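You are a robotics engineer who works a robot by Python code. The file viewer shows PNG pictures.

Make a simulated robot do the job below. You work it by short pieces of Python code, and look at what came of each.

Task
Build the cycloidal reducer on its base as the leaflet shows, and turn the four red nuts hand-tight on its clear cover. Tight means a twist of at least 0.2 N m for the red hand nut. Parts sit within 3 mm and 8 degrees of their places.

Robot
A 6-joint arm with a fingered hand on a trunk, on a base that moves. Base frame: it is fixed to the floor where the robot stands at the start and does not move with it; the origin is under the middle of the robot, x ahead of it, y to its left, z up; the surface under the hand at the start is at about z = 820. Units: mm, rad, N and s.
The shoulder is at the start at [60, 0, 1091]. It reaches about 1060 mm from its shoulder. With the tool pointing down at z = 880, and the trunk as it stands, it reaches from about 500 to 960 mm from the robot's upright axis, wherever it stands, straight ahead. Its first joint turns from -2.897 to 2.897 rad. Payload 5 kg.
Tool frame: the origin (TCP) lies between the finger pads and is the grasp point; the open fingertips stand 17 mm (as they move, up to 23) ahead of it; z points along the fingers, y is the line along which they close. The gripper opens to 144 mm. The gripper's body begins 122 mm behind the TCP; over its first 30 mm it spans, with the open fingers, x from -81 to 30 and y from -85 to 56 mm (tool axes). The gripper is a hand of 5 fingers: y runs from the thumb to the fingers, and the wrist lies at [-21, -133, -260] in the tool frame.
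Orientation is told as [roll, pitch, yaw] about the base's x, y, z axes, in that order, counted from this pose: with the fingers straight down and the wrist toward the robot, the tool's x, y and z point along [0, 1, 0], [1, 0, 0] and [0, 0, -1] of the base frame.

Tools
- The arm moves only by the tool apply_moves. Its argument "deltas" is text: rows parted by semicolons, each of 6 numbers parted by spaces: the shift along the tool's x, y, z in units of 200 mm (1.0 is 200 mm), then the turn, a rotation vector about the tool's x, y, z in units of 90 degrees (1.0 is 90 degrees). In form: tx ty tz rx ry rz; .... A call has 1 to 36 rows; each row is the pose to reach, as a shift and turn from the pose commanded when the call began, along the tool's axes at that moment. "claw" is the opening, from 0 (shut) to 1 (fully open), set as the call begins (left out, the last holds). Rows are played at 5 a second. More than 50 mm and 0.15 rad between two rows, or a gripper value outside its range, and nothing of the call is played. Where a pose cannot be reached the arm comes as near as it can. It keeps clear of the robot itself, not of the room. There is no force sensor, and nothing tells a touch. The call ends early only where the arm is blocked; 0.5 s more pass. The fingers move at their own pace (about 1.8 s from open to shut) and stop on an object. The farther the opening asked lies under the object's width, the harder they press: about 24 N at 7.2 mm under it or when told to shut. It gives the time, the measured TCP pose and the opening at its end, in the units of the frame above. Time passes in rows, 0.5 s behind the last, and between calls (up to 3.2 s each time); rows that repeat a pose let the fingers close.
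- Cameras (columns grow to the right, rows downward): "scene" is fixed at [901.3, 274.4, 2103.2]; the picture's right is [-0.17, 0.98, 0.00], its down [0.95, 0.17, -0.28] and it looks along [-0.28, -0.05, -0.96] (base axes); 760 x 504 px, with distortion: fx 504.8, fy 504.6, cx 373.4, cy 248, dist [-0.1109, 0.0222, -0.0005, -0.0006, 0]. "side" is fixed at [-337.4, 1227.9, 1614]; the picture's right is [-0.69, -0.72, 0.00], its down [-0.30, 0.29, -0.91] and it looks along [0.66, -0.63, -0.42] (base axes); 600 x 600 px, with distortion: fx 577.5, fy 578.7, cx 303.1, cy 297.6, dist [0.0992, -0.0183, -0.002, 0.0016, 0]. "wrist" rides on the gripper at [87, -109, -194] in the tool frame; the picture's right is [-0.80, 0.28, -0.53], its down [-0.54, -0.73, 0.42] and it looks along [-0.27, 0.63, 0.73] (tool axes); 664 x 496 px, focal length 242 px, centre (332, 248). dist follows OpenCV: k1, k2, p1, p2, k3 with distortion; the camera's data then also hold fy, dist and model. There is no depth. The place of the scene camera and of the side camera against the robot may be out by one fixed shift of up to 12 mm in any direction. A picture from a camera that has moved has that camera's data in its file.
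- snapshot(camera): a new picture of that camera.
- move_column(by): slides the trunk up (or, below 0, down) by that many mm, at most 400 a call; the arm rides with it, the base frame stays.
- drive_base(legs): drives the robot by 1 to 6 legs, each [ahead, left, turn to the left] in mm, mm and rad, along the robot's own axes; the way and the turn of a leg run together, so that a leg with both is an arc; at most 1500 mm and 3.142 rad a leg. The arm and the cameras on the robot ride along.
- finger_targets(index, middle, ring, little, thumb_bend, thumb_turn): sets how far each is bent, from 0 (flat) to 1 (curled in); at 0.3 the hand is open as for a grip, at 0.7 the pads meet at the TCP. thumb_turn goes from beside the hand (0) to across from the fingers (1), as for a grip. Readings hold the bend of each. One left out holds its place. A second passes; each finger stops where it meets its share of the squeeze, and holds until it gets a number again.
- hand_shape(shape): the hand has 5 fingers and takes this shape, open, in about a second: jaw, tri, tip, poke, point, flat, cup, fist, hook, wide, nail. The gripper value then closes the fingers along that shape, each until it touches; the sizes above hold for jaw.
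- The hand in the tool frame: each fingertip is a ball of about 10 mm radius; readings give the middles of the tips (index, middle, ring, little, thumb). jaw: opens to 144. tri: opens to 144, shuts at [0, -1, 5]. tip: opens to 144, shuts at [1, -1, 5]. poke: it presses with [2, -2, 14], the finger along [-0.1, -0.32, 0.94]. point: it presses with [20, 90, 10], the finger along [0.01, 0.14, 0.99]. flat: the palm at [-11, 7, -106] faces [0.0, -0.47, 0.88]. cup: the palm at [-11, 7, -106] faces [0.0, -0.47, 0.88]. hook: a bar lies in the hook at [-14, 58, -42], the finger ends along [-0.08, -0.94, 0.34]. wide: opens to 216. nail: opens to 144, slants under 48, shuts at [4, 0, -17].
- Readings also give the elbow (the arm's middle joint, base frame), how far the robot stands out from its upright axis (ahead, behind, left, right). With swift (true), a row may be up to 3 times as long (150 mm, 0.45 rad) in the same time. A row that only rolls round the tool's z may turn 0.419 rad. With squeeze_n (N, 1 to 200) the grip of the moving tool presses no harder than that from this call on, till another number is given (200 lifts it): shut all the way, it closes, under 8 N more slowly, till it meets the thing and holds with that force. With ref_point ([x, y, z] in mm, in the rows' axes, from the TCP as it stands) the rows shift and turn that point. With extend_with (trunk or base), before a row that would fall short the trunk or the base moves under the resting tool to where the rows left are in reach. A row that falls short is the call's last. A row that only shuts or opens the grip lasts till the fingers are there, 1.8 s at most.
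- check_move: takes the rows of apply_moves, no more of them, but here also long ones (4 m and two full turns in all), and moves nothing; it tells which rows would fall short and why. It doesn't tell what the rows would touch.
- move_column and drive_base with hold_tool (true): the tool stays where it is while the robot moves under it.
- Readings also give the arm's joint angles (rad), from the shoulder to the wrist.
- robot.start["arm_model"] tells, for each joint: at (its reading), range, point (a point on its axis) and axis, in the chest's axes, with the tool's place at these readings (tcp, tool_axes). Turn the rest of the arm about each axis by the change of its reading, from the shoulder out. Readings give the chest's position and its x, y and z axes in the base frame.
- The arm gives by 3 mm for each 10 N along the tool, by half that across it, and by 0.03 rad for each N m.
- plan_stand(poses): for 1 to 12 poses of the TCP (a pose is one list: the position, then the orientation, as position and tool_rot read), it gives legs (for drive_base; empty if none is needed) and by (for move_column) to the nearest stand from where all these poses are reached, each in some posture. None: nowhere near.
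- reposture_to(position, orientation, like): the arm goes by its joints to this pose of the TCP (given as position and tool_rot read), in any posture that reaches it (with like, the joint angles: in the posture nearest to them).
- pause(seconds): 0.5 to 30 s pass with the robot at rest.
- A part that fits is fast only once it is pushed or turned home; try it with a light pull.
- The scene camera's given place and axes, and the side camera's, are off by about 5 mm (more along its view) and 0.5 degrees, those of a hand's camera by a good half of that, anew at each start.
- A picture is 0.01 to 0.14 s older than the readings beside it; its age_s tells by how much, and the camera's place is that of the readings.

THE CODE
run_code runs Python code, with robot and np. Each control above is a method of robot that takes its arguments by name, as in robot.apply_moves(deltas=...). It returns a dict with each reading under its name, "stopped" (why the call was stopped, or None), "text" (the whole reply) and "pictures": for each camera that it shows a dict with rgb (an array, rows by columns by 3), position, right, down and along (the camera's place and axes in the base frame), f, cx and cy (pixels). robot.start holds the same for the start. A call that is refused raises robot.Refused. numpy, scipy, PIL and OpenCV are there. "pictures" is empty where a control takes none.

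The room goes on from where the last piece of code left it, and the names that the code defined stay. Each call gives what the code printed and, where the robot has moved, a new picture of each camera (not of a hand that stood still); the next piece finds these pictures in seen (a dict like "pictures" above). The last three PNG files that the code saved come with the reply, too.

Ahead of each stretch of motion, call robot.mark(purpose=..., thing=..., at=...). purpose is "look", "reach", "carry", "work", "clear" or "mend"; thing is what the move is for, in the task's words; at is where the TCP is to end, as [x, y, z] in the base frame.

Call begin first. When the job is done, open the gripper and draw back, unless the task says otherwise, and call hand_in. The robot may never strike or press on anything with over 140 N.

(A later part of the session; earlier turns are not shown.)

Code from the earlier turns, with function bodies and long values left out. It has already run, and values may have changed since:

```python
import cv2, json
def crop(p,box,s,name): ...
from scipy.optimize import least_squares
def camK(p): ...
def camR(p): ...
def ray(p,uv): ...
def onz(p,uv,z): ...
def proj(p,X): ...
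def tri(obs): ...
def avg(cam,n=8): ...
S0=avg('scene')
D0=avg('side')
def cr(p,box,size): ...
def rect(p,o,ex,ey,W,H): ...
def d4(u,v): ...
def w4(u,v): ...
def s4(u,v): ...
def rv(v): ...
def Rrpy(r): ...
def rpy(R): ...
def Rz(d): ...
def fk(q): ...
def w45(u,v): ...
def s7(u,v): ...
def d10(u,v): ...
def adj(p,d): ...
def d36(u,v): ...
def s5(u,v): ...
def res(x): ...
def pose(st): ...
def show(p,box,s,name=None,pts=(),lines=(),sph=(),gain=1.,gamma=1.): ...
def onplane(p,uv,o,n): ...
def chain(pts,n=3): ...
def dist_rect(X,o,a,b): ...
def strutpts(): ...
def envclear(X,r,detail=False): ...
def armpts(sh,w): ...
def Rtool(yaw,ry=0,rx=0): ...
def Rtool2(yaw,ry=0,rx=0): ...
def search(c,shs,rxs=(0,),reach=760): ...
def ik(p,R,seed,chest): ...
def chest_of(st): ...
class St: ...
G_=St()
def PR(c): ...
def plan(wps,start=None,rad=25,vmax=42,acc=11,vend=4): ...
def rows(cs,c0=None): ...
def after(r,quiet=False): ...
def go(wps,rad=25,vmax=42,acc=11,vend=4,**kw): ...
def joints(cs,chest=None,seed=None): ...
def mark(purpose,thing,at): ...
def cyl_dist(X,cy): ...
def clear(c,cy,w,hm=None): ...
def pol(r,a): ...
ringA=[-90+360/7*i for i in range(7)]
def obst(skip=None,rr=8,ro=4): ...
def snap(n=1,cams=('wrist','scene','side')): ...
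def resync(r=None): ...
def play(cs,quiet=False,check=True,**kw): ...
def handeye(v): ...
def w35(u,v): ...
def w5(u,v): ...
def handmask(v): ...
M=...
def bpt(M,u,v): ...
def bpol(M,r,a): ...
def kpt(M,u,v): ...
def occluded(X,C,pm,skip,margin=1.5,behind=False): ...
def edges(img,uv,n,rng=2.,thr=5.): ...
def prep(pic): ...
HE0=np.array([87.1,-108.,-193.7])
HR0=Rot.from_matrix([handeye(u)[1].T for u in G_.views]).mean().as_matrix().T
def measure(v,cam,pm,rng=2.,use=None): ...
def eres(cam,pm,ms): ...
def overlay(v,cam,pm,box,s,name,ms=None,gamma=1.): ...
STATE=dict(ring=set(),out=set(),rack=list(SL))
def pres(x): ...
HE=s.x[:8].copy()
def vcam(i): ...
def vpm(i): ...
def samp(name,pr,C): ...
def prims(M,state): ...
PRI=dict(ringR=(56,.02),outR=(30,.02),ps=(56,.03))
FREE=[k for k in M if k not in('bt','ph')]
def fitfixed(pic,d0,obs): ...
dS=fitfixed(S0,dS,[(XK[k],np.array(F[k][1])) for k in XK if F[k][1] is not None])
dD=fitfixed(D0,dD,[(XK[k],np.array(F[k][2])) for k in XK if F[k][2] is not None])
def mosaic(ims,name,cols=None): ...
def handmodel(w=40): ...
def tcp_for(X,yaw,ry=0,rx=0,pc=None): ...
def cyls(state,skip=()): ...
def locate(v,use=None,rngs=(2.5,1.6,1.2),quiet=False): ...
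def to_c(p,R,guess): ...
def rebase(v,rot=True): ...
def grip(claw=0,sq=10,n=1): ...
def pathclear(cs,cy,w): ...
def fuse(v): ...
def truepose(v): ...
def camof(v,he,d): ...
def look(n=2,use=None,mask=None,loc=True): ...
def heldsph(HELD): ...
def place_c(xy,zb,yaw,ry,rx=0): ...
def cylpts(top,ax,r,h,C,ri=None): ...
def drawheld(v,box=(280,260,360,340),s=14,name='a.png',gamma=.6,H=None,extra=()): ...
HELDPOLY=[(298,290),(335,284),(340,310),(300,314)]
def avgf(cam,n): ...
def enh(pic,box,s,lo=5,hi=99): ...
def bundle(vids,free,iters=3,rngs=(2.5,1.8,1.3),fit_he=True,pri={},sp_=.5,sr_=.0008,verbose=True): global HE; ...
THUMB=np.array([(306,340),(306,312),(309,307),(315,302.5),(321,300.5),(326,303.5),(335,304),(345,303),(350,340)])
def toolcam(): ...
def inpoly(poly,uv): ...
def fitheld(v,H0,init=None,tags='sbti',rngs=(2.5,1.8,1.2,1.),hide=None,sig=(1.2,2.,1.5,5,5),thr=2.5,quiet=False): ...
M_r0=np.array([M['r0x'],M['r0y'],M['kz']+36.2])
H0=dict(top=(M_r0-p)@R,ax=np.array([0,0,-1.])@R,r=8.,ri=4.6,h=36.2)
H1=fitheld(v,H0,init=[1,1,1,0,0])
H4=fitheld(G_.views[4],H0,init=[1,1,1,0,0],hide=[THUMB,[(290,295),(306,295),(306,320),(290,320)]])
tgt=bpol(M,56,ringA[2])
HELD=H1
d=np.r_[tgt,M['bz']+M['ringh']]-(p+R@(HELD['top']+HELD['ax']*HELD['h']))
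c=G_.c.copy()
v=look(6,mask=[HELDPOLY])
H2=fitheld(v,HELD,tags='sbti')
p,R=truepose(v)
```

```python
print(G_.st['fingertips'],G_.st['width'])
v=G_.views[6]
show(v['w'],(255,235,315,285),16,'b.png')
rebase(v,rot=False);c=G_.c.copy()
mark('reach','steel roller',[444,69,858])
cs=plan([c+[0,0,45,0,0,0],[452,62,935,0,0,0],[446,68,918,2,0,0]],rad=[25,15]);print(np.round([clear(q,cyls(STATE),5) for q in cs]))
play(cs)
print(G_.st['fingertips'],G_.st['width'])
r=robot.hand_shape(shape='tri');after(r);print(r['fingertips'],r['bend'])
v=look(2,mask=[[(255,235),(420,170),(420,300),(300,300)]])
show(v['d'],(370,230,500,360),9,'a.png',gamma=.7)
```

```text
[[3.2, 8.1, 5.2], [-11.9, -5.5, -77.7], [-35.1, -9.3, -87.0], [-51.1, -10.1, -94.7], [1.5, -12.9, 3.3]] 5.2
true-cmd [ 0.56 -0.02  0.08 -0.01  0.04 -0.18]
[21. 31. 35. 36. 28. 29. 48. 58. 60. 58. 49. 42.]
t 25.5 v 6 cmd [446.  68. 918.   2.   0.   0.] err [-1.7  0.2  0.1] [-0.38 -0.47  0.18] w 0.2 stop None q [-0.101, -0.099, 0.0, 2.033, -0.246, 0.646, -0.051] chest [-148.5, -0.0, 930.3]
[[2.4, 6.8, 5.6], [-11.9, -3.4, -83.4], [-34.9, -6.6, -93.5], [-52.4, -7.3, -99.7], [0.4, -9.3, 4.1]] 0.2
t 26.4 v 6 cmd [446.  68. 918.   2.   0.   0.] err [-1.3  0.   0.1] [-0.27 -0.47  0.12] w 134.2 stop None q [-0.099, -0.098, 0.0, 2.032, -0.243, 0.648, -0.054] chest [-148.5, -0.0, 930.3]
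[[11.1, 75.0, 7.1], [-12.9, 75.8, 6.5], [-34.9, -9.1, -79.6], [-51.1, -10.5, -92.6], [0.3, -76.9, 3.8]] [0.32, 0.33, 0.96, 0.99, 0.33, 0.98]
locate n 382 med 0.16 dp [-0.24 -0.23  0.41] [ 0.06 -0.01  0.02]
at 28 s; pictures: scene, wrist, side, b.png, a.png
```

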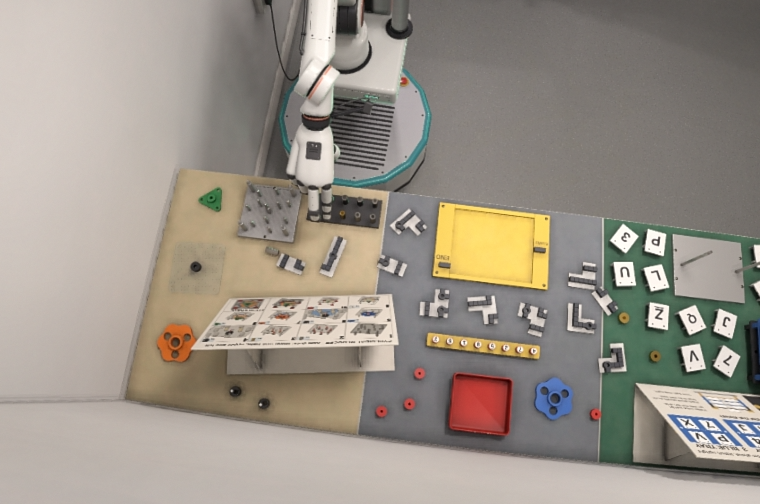

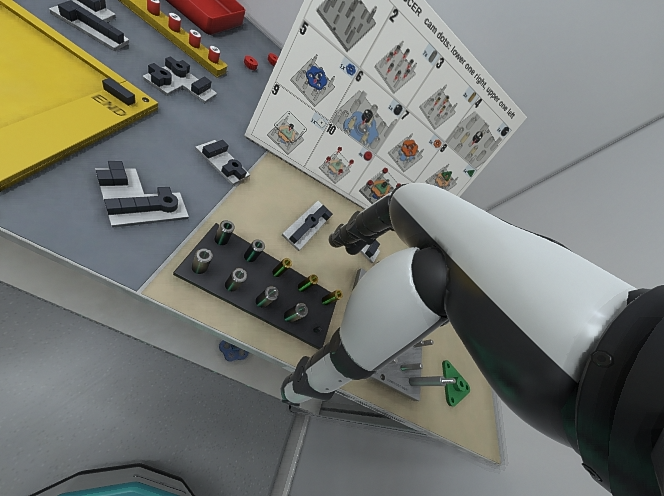

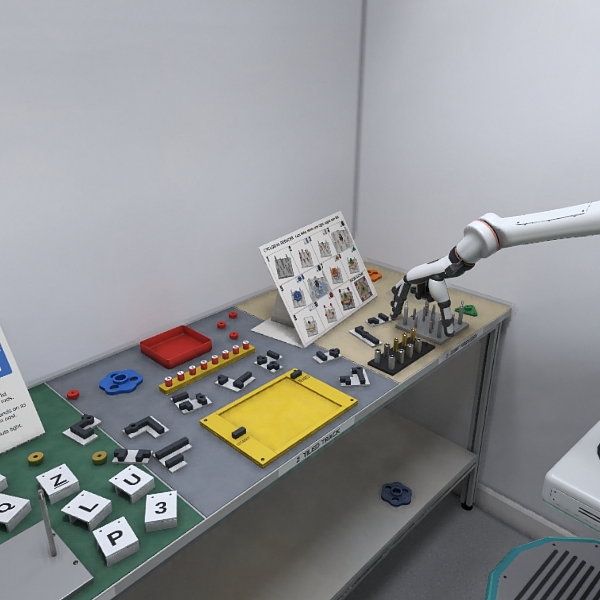

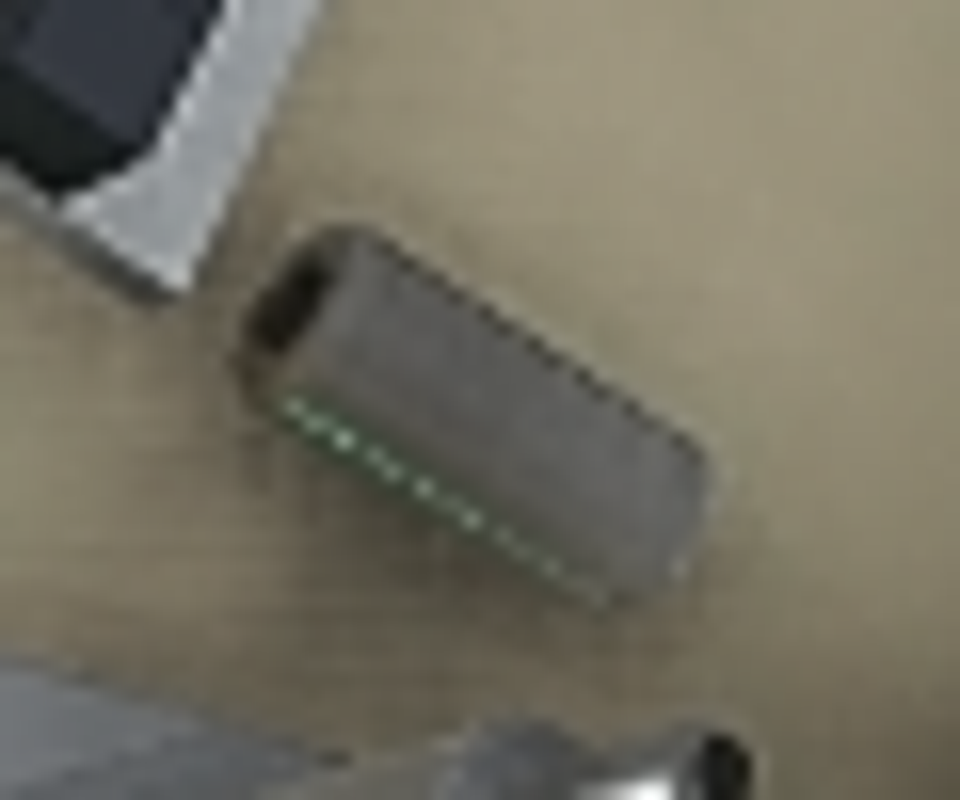

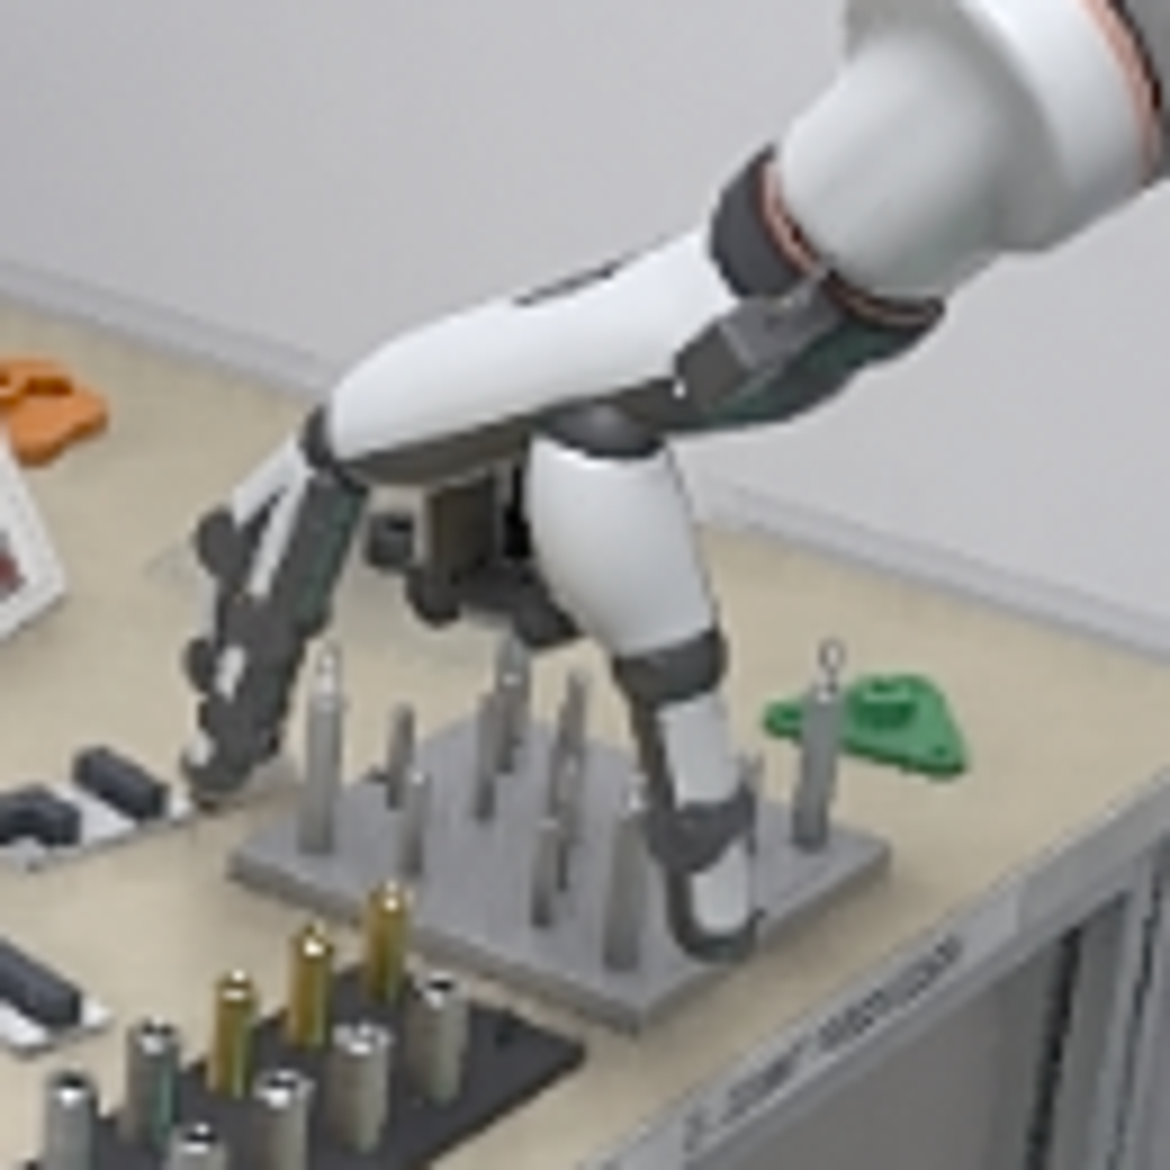

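```python
def handtri(w=24):
    h=w/2+10;o=[]
    o+=chain([(11,h,6,9.5),(11,h+9,-17,11),(11,h+17,-45,12),(12,45,-98,14)],4)
    o+=chain([(-12.5,h,6,9.5),(-12.5,h+13,-14,11),(-12.5,h+25,-42,12),(-12,45,-98,14)],4)
    o+=chain([(.5,-h-1,4,11),(1,-h-6,-9,11),(2,-h-11,-21,14.5),(3,-h-15,-42,12),(5,-h-19,-64,17),(8,-h-17,-100,20),(10,-33,-135,20)],2)
    o.append(np.array((.5,-h-7,9,6.)))
    for mcp,pip,dip,tp in[((-37,43,-103,14),(-36,47,-47,12),(-36,8,-48,11),(-35,-10,-78,10)),((-64,38,-112,14),(-59,42,-58,12),(-55,6,-59,11),(-52,-11,-88,10))]:
        o+=chain([mcp,pip,dip,tp],4)
        o+=chain([mcp,(mcp[0]*.8,-45,-155,24)],4)
    o+=chain([(12,45,-98,15),(5,-45,-155,24)],4)+chain([(-12,45,-98,15),(-10,-45,-155,24)],4)
    o+=chain([(-21,-65,-170,38),(-21,-100,-216,38),(-21,-133,-260,55)],2)
    o+=chain([(5,-80,-190,8),(80,-110,-198,8)],4);o.append(np.array((90,-116,-203,20.)))
    return np.array(o,float)
rebase(v)
PT=np.array([-.7,2.,5.5])
g=tcp_for([M['r1x'],M['r1y'],M['kz']+36.2-8],2,0,pc=PT);print(g,clear(g,cyls(STATE),0,handtri(24)),clear(g,cyls(STATE,['Sr1']),0,handtri(24)))
cs=plan([g+[0,0,26,0,0,0]],vmax=5,acc=3,vend=3);print(len(cs))
play(cs,claw=24/144)
print(G_.st['fingertips'])
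TRIPOLY=[(312,262),(340,235),(380,195),(400,230),(345,300),(318,292)]
v=look(2,mask=[TRIPOLY]);p,R=truepose(v);print('true-cmd',p-G_.c[:3])
tips=p+np.array(v['st']['fingertips'])@R.T
a=show(vcam(-1),(280,240,380,360),8,None,sph=[(tips[0],9),(tips[1],9),(tips[4],10.5)],gamma=.6)
b=overlay(v,vcam(-1),vpm(-1),(240,240,340,360),8,None,v['ms'],gamma=.7);mosaic([a,b],'a.png')
full=dict(ring=set(range(7)),out=set(),rack=[]);yaws=np.arange(-105,106,15);print('        ',yaws.tolist())
for zb in(0,10,18):
    print('bottom at',zb)
    for i in range(7): print('ring',i,'   ',np.round([clear(tcp_for([*bpol(M,56,ringA[i]),M['bz']+28+zb],y,0,pc=PT),cyls(full,['ringS%d'%i]),0,handtri(18)) for y in yaws]).astype(int).tolist())
```

```text
true-cmd [-1.26 -1.25  0.07  0.24 -0.17 -0.39]
[442.4   69.53 857.93   2.     0.     0.  ] 3.8528309047450406 3.8528309047450406
8
t 32.4 v 7 cmd [442.4   69.53 883.93   2.     0.     0.  ] err [0.9  0.27 1.47] [ 0.12 -0.17 -0.11] w 29.2 stop None q [-0.106, -0.072, 0.0, 2.091, -0.236, 0.552, 0.005] chest [-148.5, -0.0, 930.3]
[[12.4, 21.5, 5.4], [-11.4, 21.5, 5.6], [-34.9, -9.1, -79.6], [-51.9, -11.1, -88.5], [-0.8, -25.9, 3.8]]
locate n 404 med 0.13 dp [-1.2  -0.18 -0.46] [0.05 0.   0.06]
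true-cmd [-0.25 -0.11  0.01]
         [-105, -90, -75, -60, -45, -30, -15, 0, 15, 30, 45, 60, 75, 90, 105]
bottom at 0
ring 0     [7, 4, -3, -7, -5, 1, 4, 4, -1, 1, -2, 2, -2, -5, -4]
ring 1     [-9, -14, -12, -6, -9, -14, -11, -6, -1, 3, 5, 5, 0, -2, -8]
ring 2     [-5, -8, -7, -1, 1, 5, 6, 1, -6, -11, -8, -3, -5, -1, -11]
ring 3     [1, 0, 6, 5, 0, -6, -13, -10, -7, -14, -11, -4, 0, 0, 1]
ring 4     [-9, -11, -5, -5, -11, -9, -13, -16, -11, -2, 5, 4, 3, -2, -9]
ring 5     [-1, -7, -8, -3, 2, 6, 3, 0, 1, 0, -2, -1, -5, -1, -9]
ring 6     [-9, -14, -11, -6, 0, -2, -7, -7, -2, -6, -10, -14, -13, -7, -1]
bottom at 10
ring 0     [9, 4, 0, -4, -2, 3, 7, 7, 3, 5, 8, 4, 0, -2, 1]
ring 1     [-9, -14, -12, -6, -9, -14, -11, -6, -1, 5, 9, 6, 3, -2, -8]
ring 2     [-5, -5, -4, 2, 7, 9, 6, 1, -5, -9, -7, -2, -2, 0, -8]
ring 3     [5, 4, 8, 5, 0, -6, -11, -8, -5, -12, -11, -4, 1, 7, 10]
ring 4     [-7, -7, -3, -2, -8, -8, -10, -16, -8, 0, 7, 7, 3, -2, -8]
ring 5     [2, -4, -5, 0, 7, 9, 6, 5, 4, 6, 4, 1, -2, 2, -6]
ring 6     [-9, -14, -11, -6, 0, -2, -5, -4, 1, -2, -8, -14, -13, -7, -1]
bottom at 18
ring 0     [11, 6, 1, -3, 0, 4, 8, 7, 7, 7, 10, 5, 2, 1, 4]
ring 1     [-9, -13, -10, -5, -9, -14, -11, -6, -1, 5, 10, 7, 3, -2, -8]
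ring 2     [-3, -5, -4, 2, 8, 10, 8, 2, -2, -4, -3, 1, 1, 2, -5]
ring 3     [9, 7, 10, 5, 0, -5, -10, -7, -3, -12, -9, -4, 1, 7, 12]
ring 4     [-4, -4, 0, 1, -3, -4, -10, -13, -7, 1, 7, 8, 5, 0, -4]
ring 5     [2, -4, -5, 0, 8, 11, 9, 8, 7, 11, 7, 2, 0, 4, -3]
ring 6     [-9, -14, -11, -6, 0, 0, -2, 0, 3, -2, -8, -14, -12, -7, -1]
at 32 s; pictures: scene, wrist, side, a.png
```

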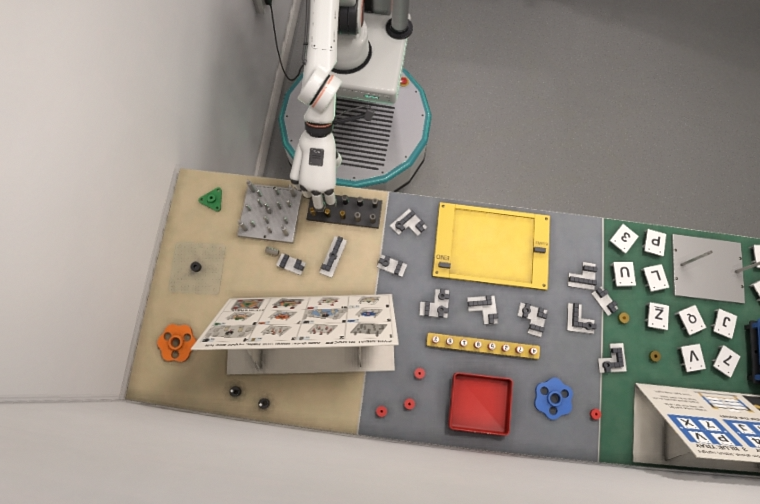

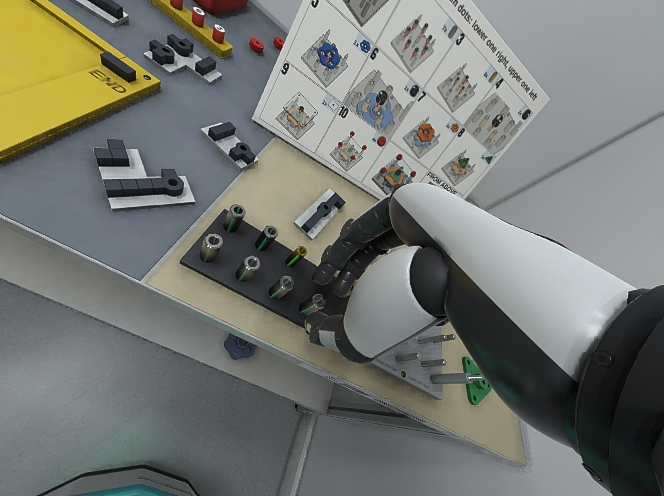

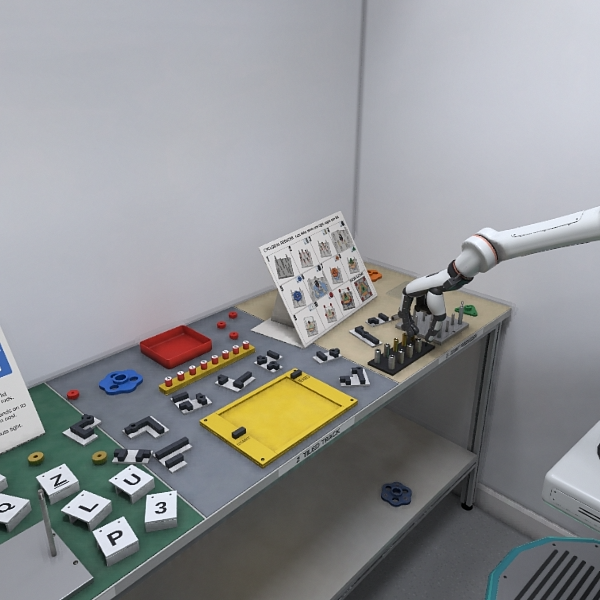

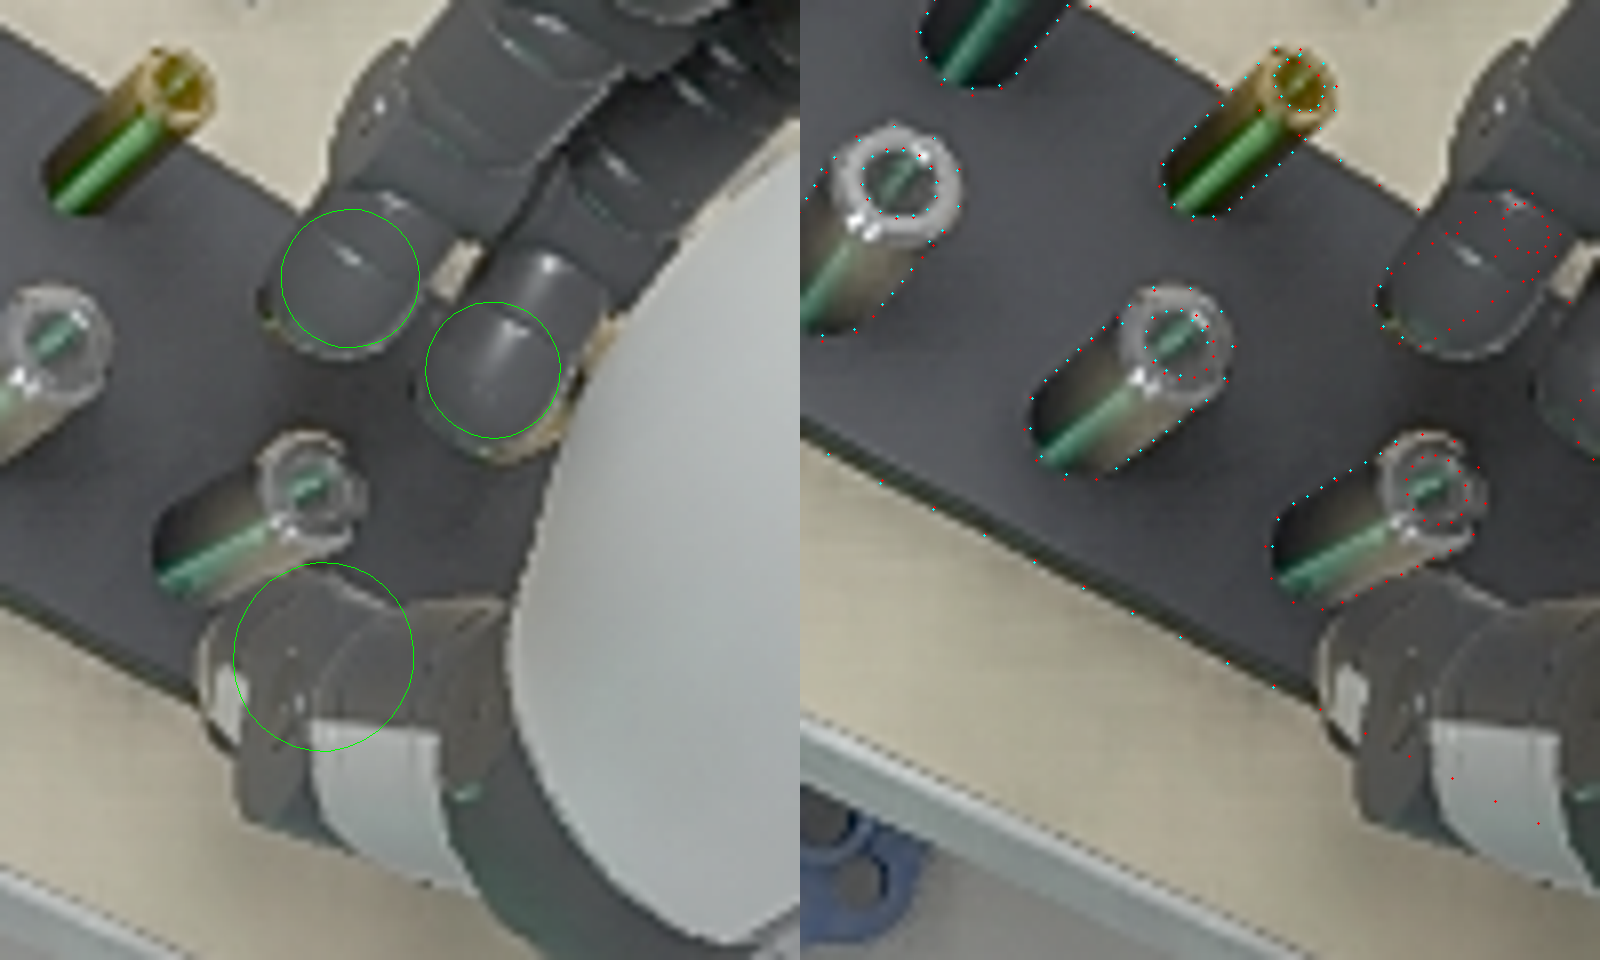

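```python
rebase(v)
PT=np.array([.2,.7,5.])
g=tcp_for([M['r1x'],M['r1y'],M['kz']+36.2-8],2,0,pc=PT)
play(plan([g+[0,0,16,0,0,0],g],rad=5,vmax=10,acc=5,vend=3))
r=grip(0,8);print(r['fingertips'])
TRIPOLY=[(312,268),(340,235),(380,195),(400,230),(345,305),(305,315),(305,295)]
v=look(6,mask=[TRIPOLY]);p,R=truepose(v);print('true-cmd',p-G_.c[:3])
def rackH(k,v):
    p,R=truepose(v);r,ri=(8.,4.6) if k[0]=='r' else (6.45,3.9)
    return dict(top=(np.array([M[k+'x'],M[k+'y'],M['kz']+36.2])-p)@R,ax=np.array([0,0,-1.])@R,r=r,ri=ri,h=36.2)
H0=rackH('r1',v);print(H0['top']+7*H0['ax'])
drawheld(v,(290,265,360,325),20,'a.png',H=H0)
```

```text
true-cmd [-0.25 -0.11  0.01 -0.08  0.17 -0.21]
t 33.8 v 8 cmd [443.73  68.68 857.43   2.     0.     0.  ] err [ 0.57  0.22 -1.03] [-0.13  0.34 -0.28] w 23.5 stop None q [-0.105, -0.033, 0.0, 2.117, -0.232, 0.487, 0.035] chest [-148.5, -0.1, 930.3]
t 35.3 v 8 cmd [443.73  68.68 857.43   2.     0.     0.  ] err [ 0.77  0.52 -0.93] [-0.13  0.34 -0.17] w 7.0 stop None q [-0.105, -0.033, 0.0, 2.117, -0.23, 0.487, 0.035] chest [-148.4, -0.0, 930.3]
[11.5, 12.2, 6.2] [1.5, -14.0, 3.3]
[[11.5, 12.2, 6.2], [-12.2, 13.1, 5.1], [-35.1, -9.6, -84.7], [-51.6, -10.3, -93.8], [1.5, -14.0, 3.3]]
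locate n 373 med 0.15 dp [-0.16  0.08  0.22] [ 0.07 -0.01  0.04]
true-cmd [ 0.06  0.29 -0.37]
[-0.09  0.65  3.63]
at 35 s; pictures: scene, wrist, side, a.png
```

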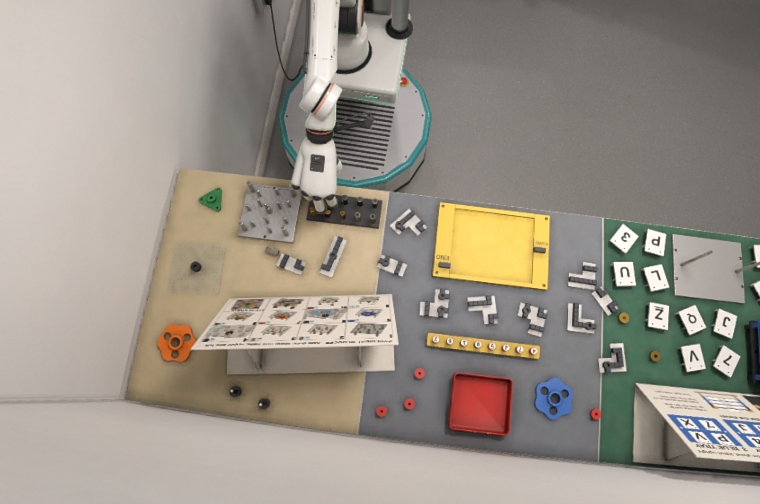

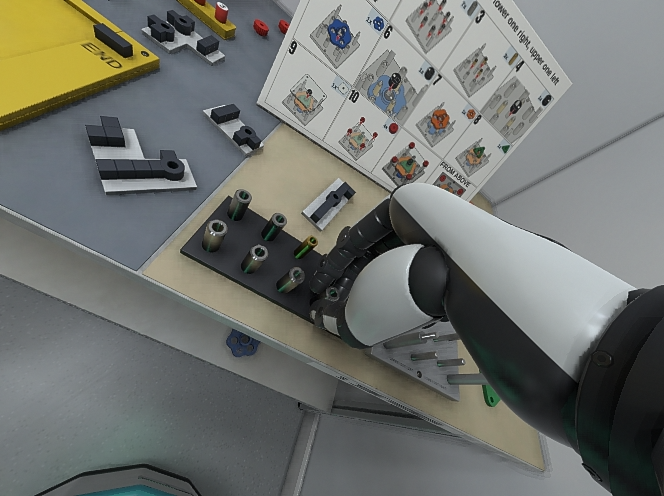

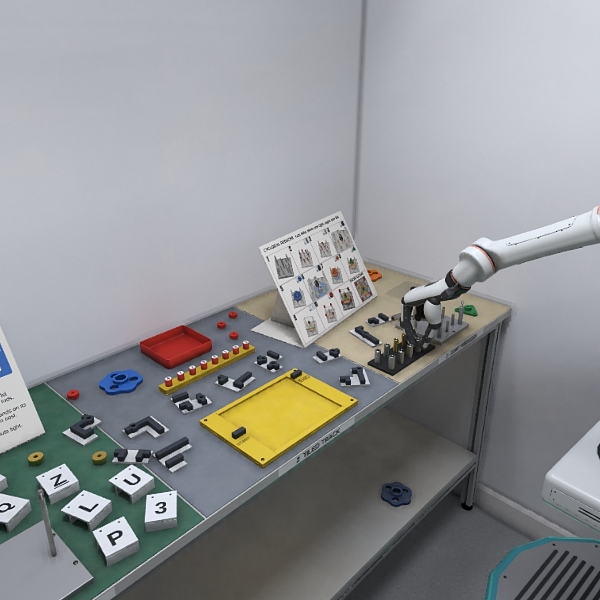

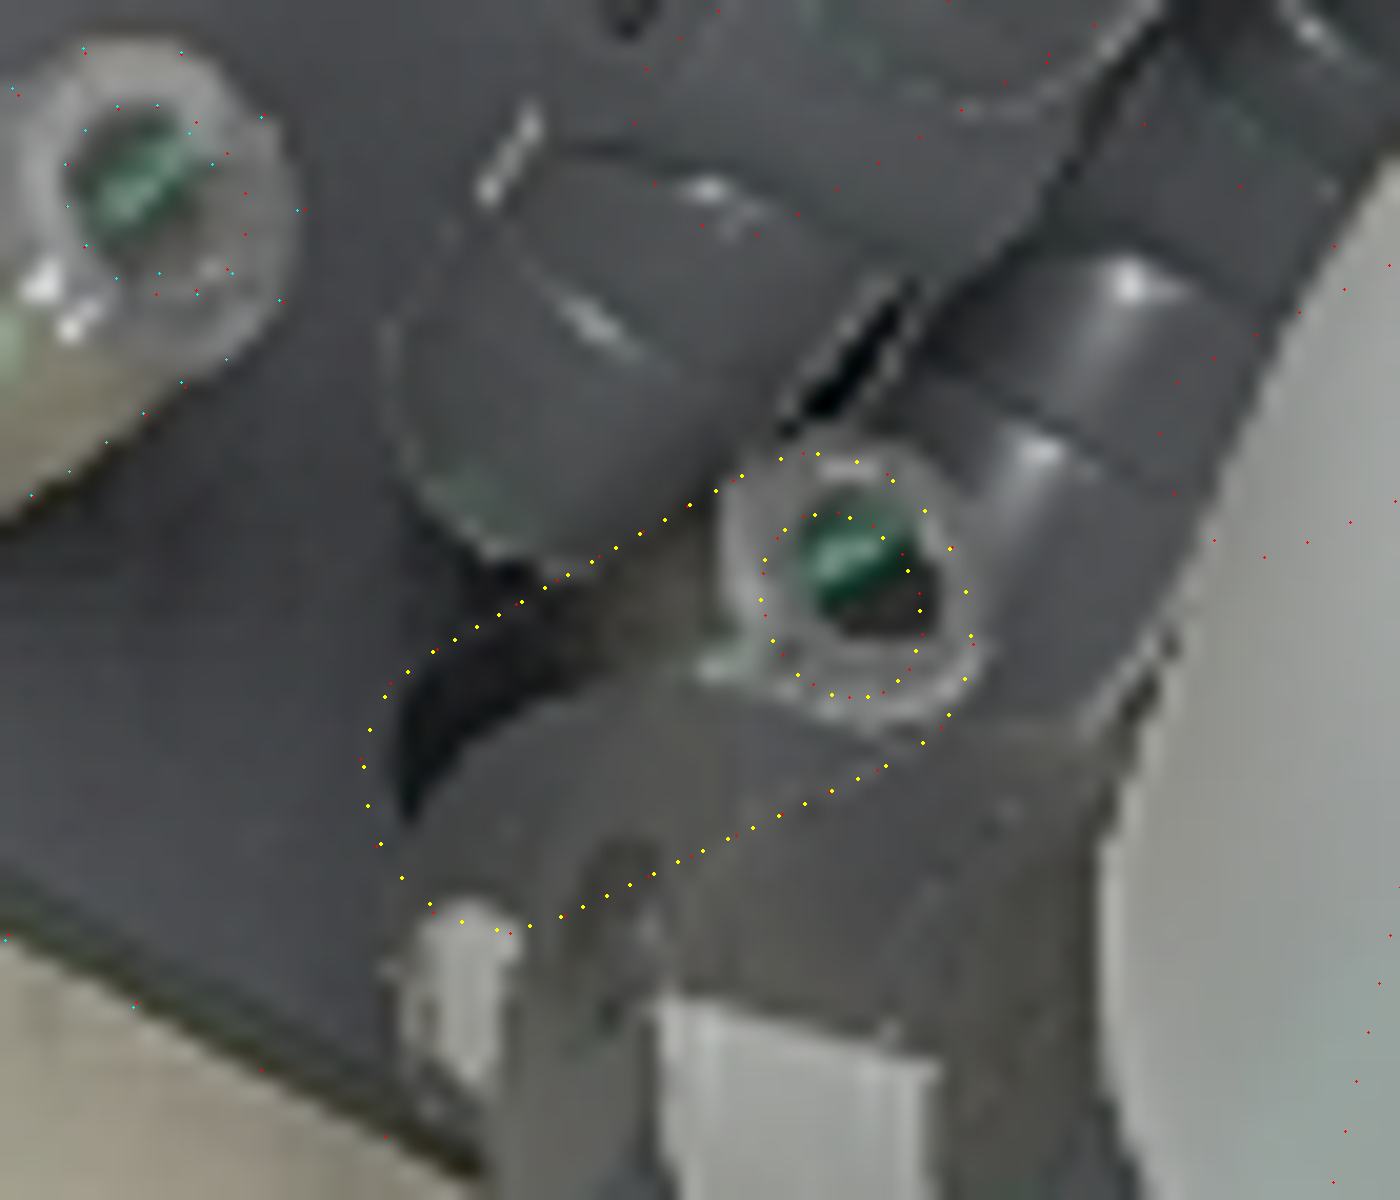

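```python
rebase(v);HELD=dict(H0);HELD['top']=H0['top']+[0,1.3,0];vr=v
STATE['rack'].remove('r1')
def carry_to(tgt,yaw,gap=6,ph=None,lift=66,thing='steel roller'):
    ph=M['ringh'] if ph is None else ph
    hv=place_c(tgt,M['bz']+ph+gap,yaw,0);c=G_.c.copy()
    hm=np.vstack([handtri(8),heldsph(HELD)])
    for L in range(lift,100,4):
        cs=plan([c+[0,0,L-4,0,0,0],np.r_[hv[:2],c[2]+L,hv[3:]],hv],rad=[30,22],vmax=36,acc=8,vend=3)
        dense=np.vstack([np.linspace(a,b,3,endpoint=False) for a,b in zip(cs[:-1],cs[1:])])
        cl=np.array([clear(q,cyls(STATE),0,hm) for q in dense]);hi=dense[:,2]>hv[2]+8
        if cl[hi].min()>7: break
    print('lift',L,len(cs),np.round(cl[::3]))
    mark('carry',thing,place_c(tgt,M['bz'],yaw,0));play(cs);return hv
tgt=bpol(M,56,ringA[2]);hv=carry_to(tgt,-22)
print(G_.st['fingertips'])
v=look(10,mask=[TRIPOLY]);p,R=truepose(v);print('true-cmd',p-G_.c[:3])
drawheld(v,(290,265,360,325),20,'a.png',H=HELD)
show(v['d'],(398,283,440,327),20,'b.png',gamma=.8)
```

```text
true-cmd [ 0.06  0.29 -0.37 -0.08  0.07  0.31]
lift 66 15 [12. 17. 25. 32. 34. 34. 26. 27. 31. 14. 10. 19. 19.  9.]
t 38.8 v 9 cmd [559.31 -70.09 902.6  -22.     0.     0.  ] err [ 0.29  0.09 -0.1 ] [ 0.11  0.27 -0.  ] w 6.6 stop None q [0.08, 0.234, 0.0, 1.682, -0.503, 0.73, 0.314] chest [-148.0, -0.3, 930.3]
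[[11.8, 11.2, 6.9], [-12.2, 13.1, 5.1], [-35.8, -6.1, -92.7], [-53.0, -6.9, -100.1], [1.5, -14.0, 3.3]]
locate n 439 med 0.17 dp [ 0.01 -0.27 -0.67] [-0.   -0.    0.08]
true-cmd [ 0.48 -0.59 -0.13]
at 39 s; pictures: scene, wrist, side, a.png, b.png
```

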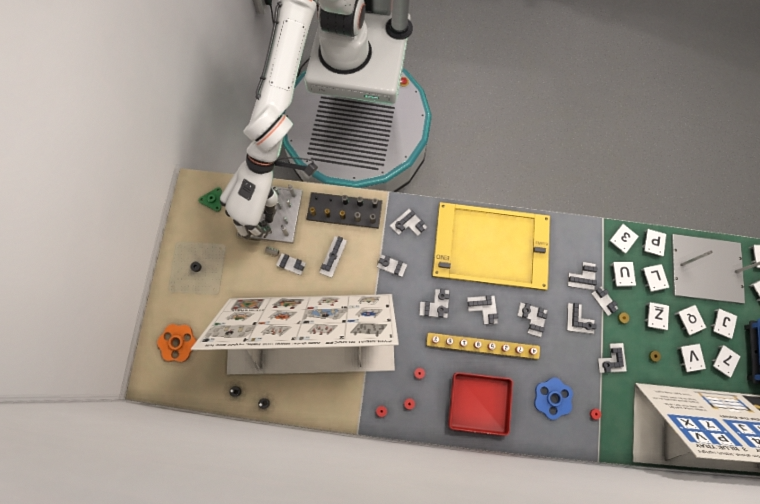

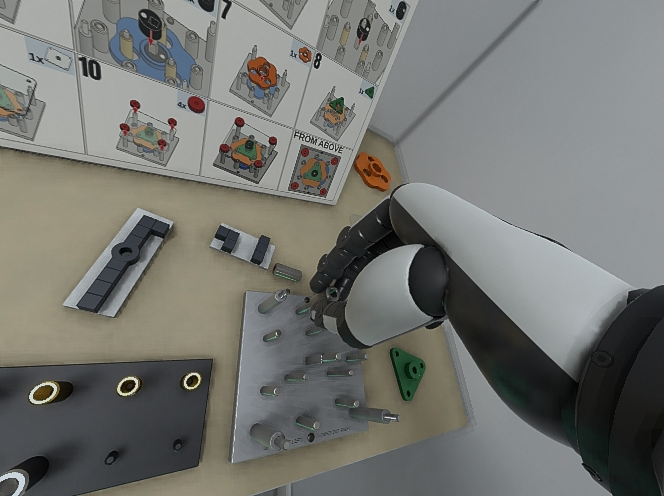

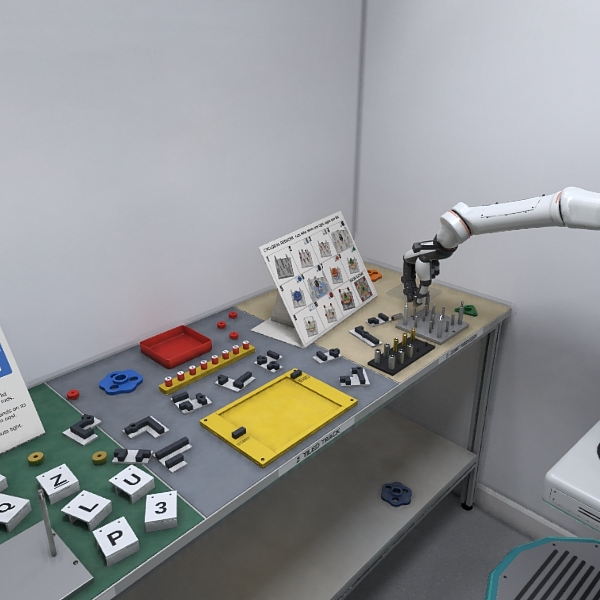

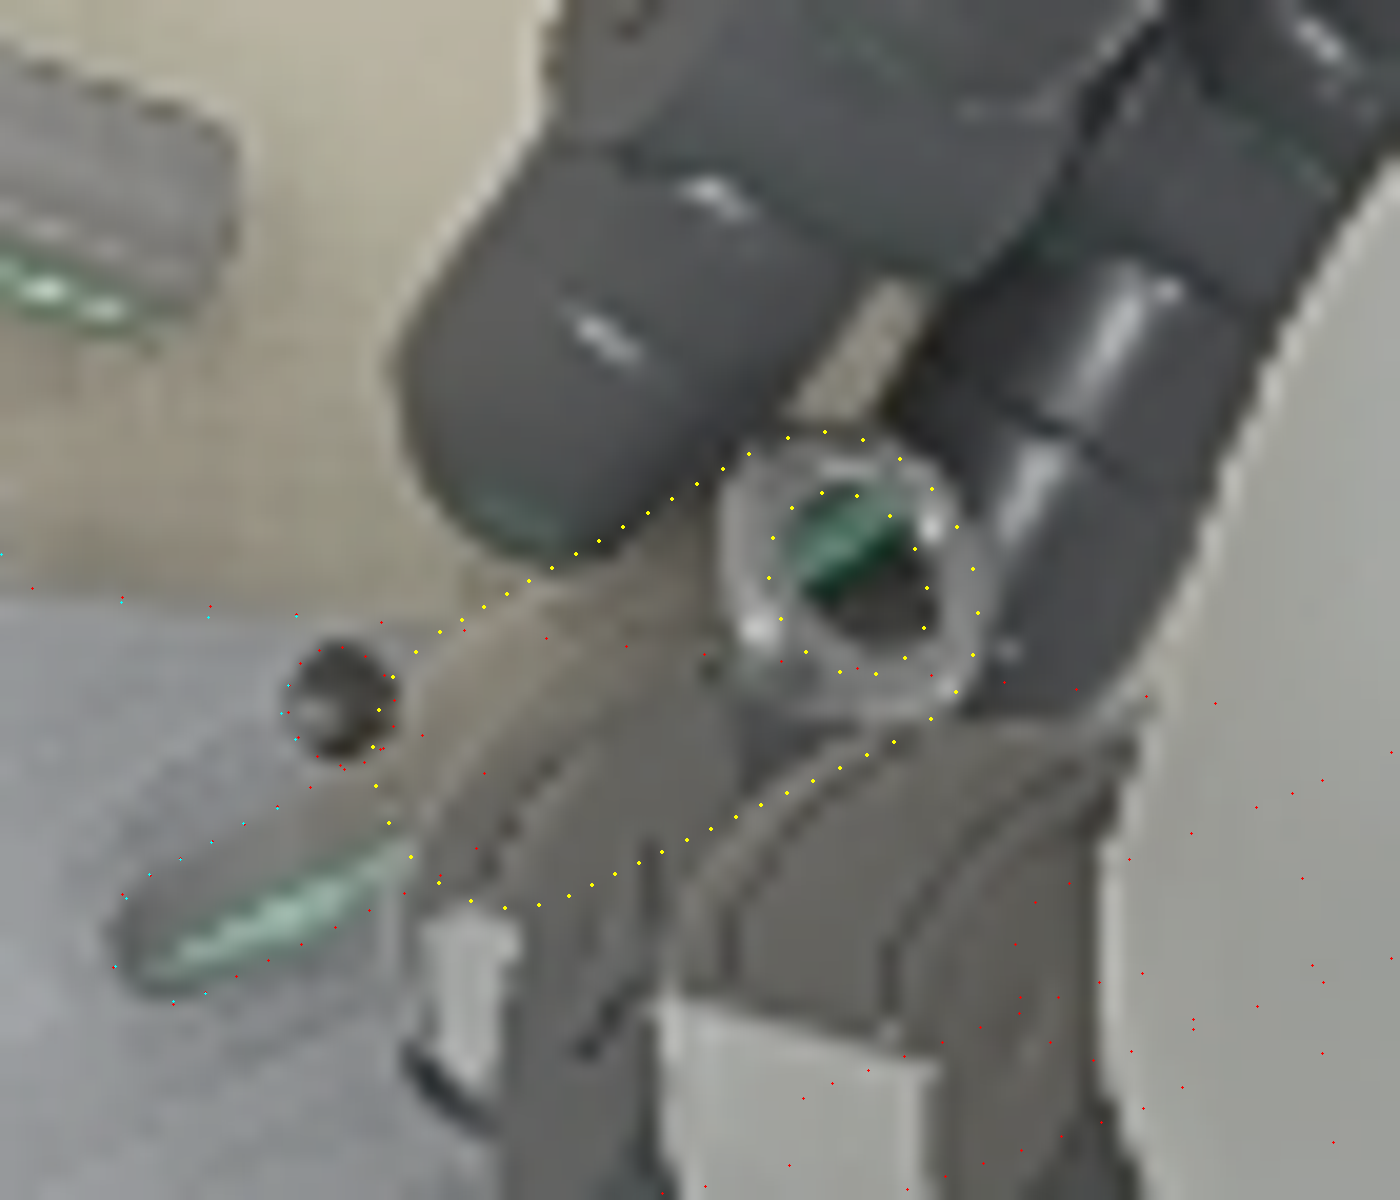

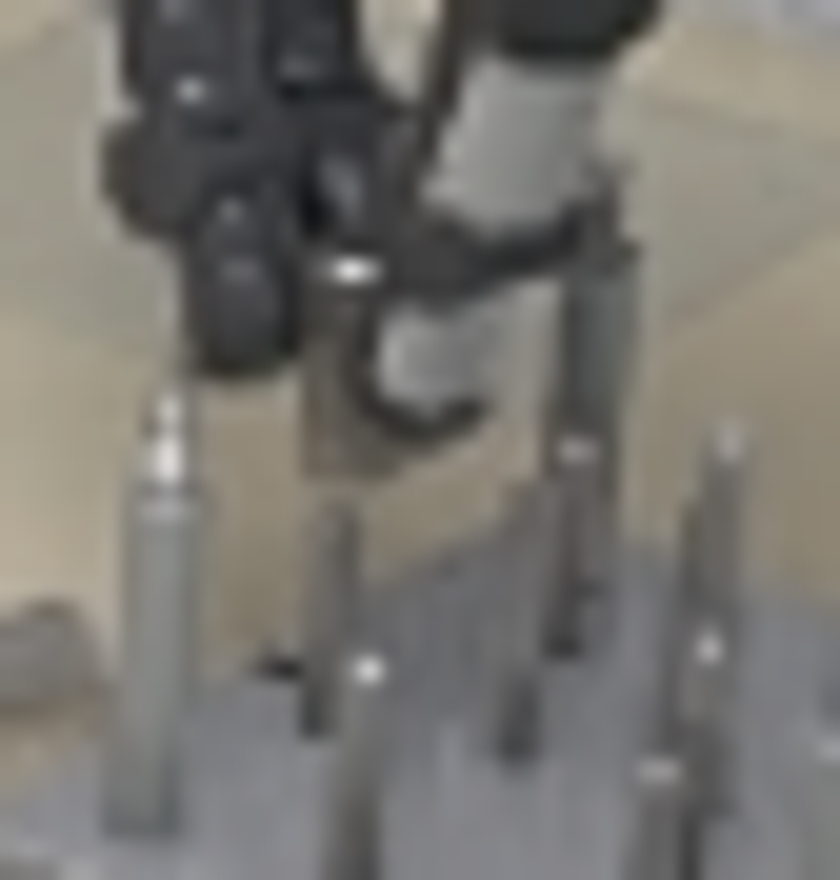

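```python
def measure_fixed(pic,cam,pm,rng,sph=None,W=600,Hh=600,thr=4):
    img=prep(pic);C=cam['position'];out=[]
    for k,pr in pm.items():
        if k[0] in'xT' or k.startswith(('screw','stud')): continue
        X,T=samp(k,pr,C);uv=proj(cam,X);t=proj(cam,X+.2*T/np.linalg.norm(T,axis=1,keepdims=True))-uv;t/=np.linalg.norm(t,axis=1,keepdims=True);n=np.c_[-t[:,1],t[:,0]]
        ok=~occluded(X,C,pm,{k,k.replace('post','stud')},margin=3,behind=pr[0]=='cyl')
        if sph is not None: ok&=~hid(X,C,sph,4,behind=True)
        if not ok.any(): continue
        idx=np.where(ok)[0];e,g,good=edges(img,uv[idx],n[idx],rng,thr)
        if good.any(): out.append((k,idx[good],e[good],n[idx][good],np.minimum(g[good]/20,1)))
    return out
def hid(X,C,sph,margin=0,behind=False):
    d=X-C;L=np.linalg.norm(d,axis=1);d=d/L[:,None];s=sph[:,:3]-C;t=d@s.T;dist=np.sqrt(np.maximum((s*s).sum(1)[None]-t*t,0))
    h=dist<sph[:,3]+margin
    if not behind: h&=t<L[:,None]
    return h.any(1)
def refit_fixed(pic,d0,state,sph=None):
    pm=prims(M,state);d=d0.copy()
    for rng in(1.5,1.,1.):
        ms=measure_fixed(pic,adj(pic,d),pm,rng,sph)
        s=least_squares(lambda x:np.r_[eres(adj(pic,x),pm,ms)/.25,(x[:3]-d0[:3])/3,(x[3:]-d0[3:])/.003],d,loss='soft_l1',x_scale=[1,1,1,.001,.001,.001]);d=s.x
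    r=eres(adj(pic,d),pm,ms);print('fixed n',len(r),np.median(np.abs(r)).round(2),d[:3],np.degrees(d[3:]));return d,ms
dD,msD=refit_fixed(D0,dD,G_.views[0]['state']);dS,msS=refit_fixed(S0,dS,G_.views[0]['state'])
cam=adj(D0,dD);pm=prims(M,G_.views[0]['state'])
for k,i,e,n,w in msD:
    if pm[k][0]=='cyl':
        X=samp(k,pm[k],cam['position'])[0][i];dd=(e-proj(cam,X))[:,0];L=i<8;Rr=(i>=8)&(i<16)
        print(k,np.round(np.median(dd[L]),2) if L.any() else None,np.round(np.median(dd[Rr]),2) if Rr.any() else None,end=' | ')
overlay(G_.views[0],cam,pm,(365,283,475,378),13,'a.png',msD)
enh(v['w'],(295,280,345,320),26,30,99).save('b.png')
```

```text
fixed n 478 0.13 [11.65 -7.05 -4.76] [0.18 0.09 0.02]
fixed n 619 0.17 [13.34  3.81 -4.01] [-0.25 -0.4   0.17]
ring0 -0.17 0.11 | ring1 -0.33 None | ring2 -0.05 0.02 | ring3 0.13 0.05 | ring4 -0.09 0.05 | ring5 -0.23 0.03 | ring6 0.1 -0.02 | out0 0.12 0.03 | out1 -0.15 None | post0 -0.01 -0.21 | post1 0.11 -0.04 | post2 0.06 -0.02 | post3 0.17 -0.03 | Sr0 -0.28 -0.12 | Sr1 0.16 -0.04 | Sr2 -0.01 -0.25 | Sr3 -0.07 -0.25 | Sr4 0.05 0.04 | Sr5 -0.23 0.06 | Sr6 -0.79 0.23 | Sb0 -0.15 0.19 | Sb1 -0.1 0.07 | Sb2 0.1 0.26 |
at 39 s; pictures: a.png, b.png
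```

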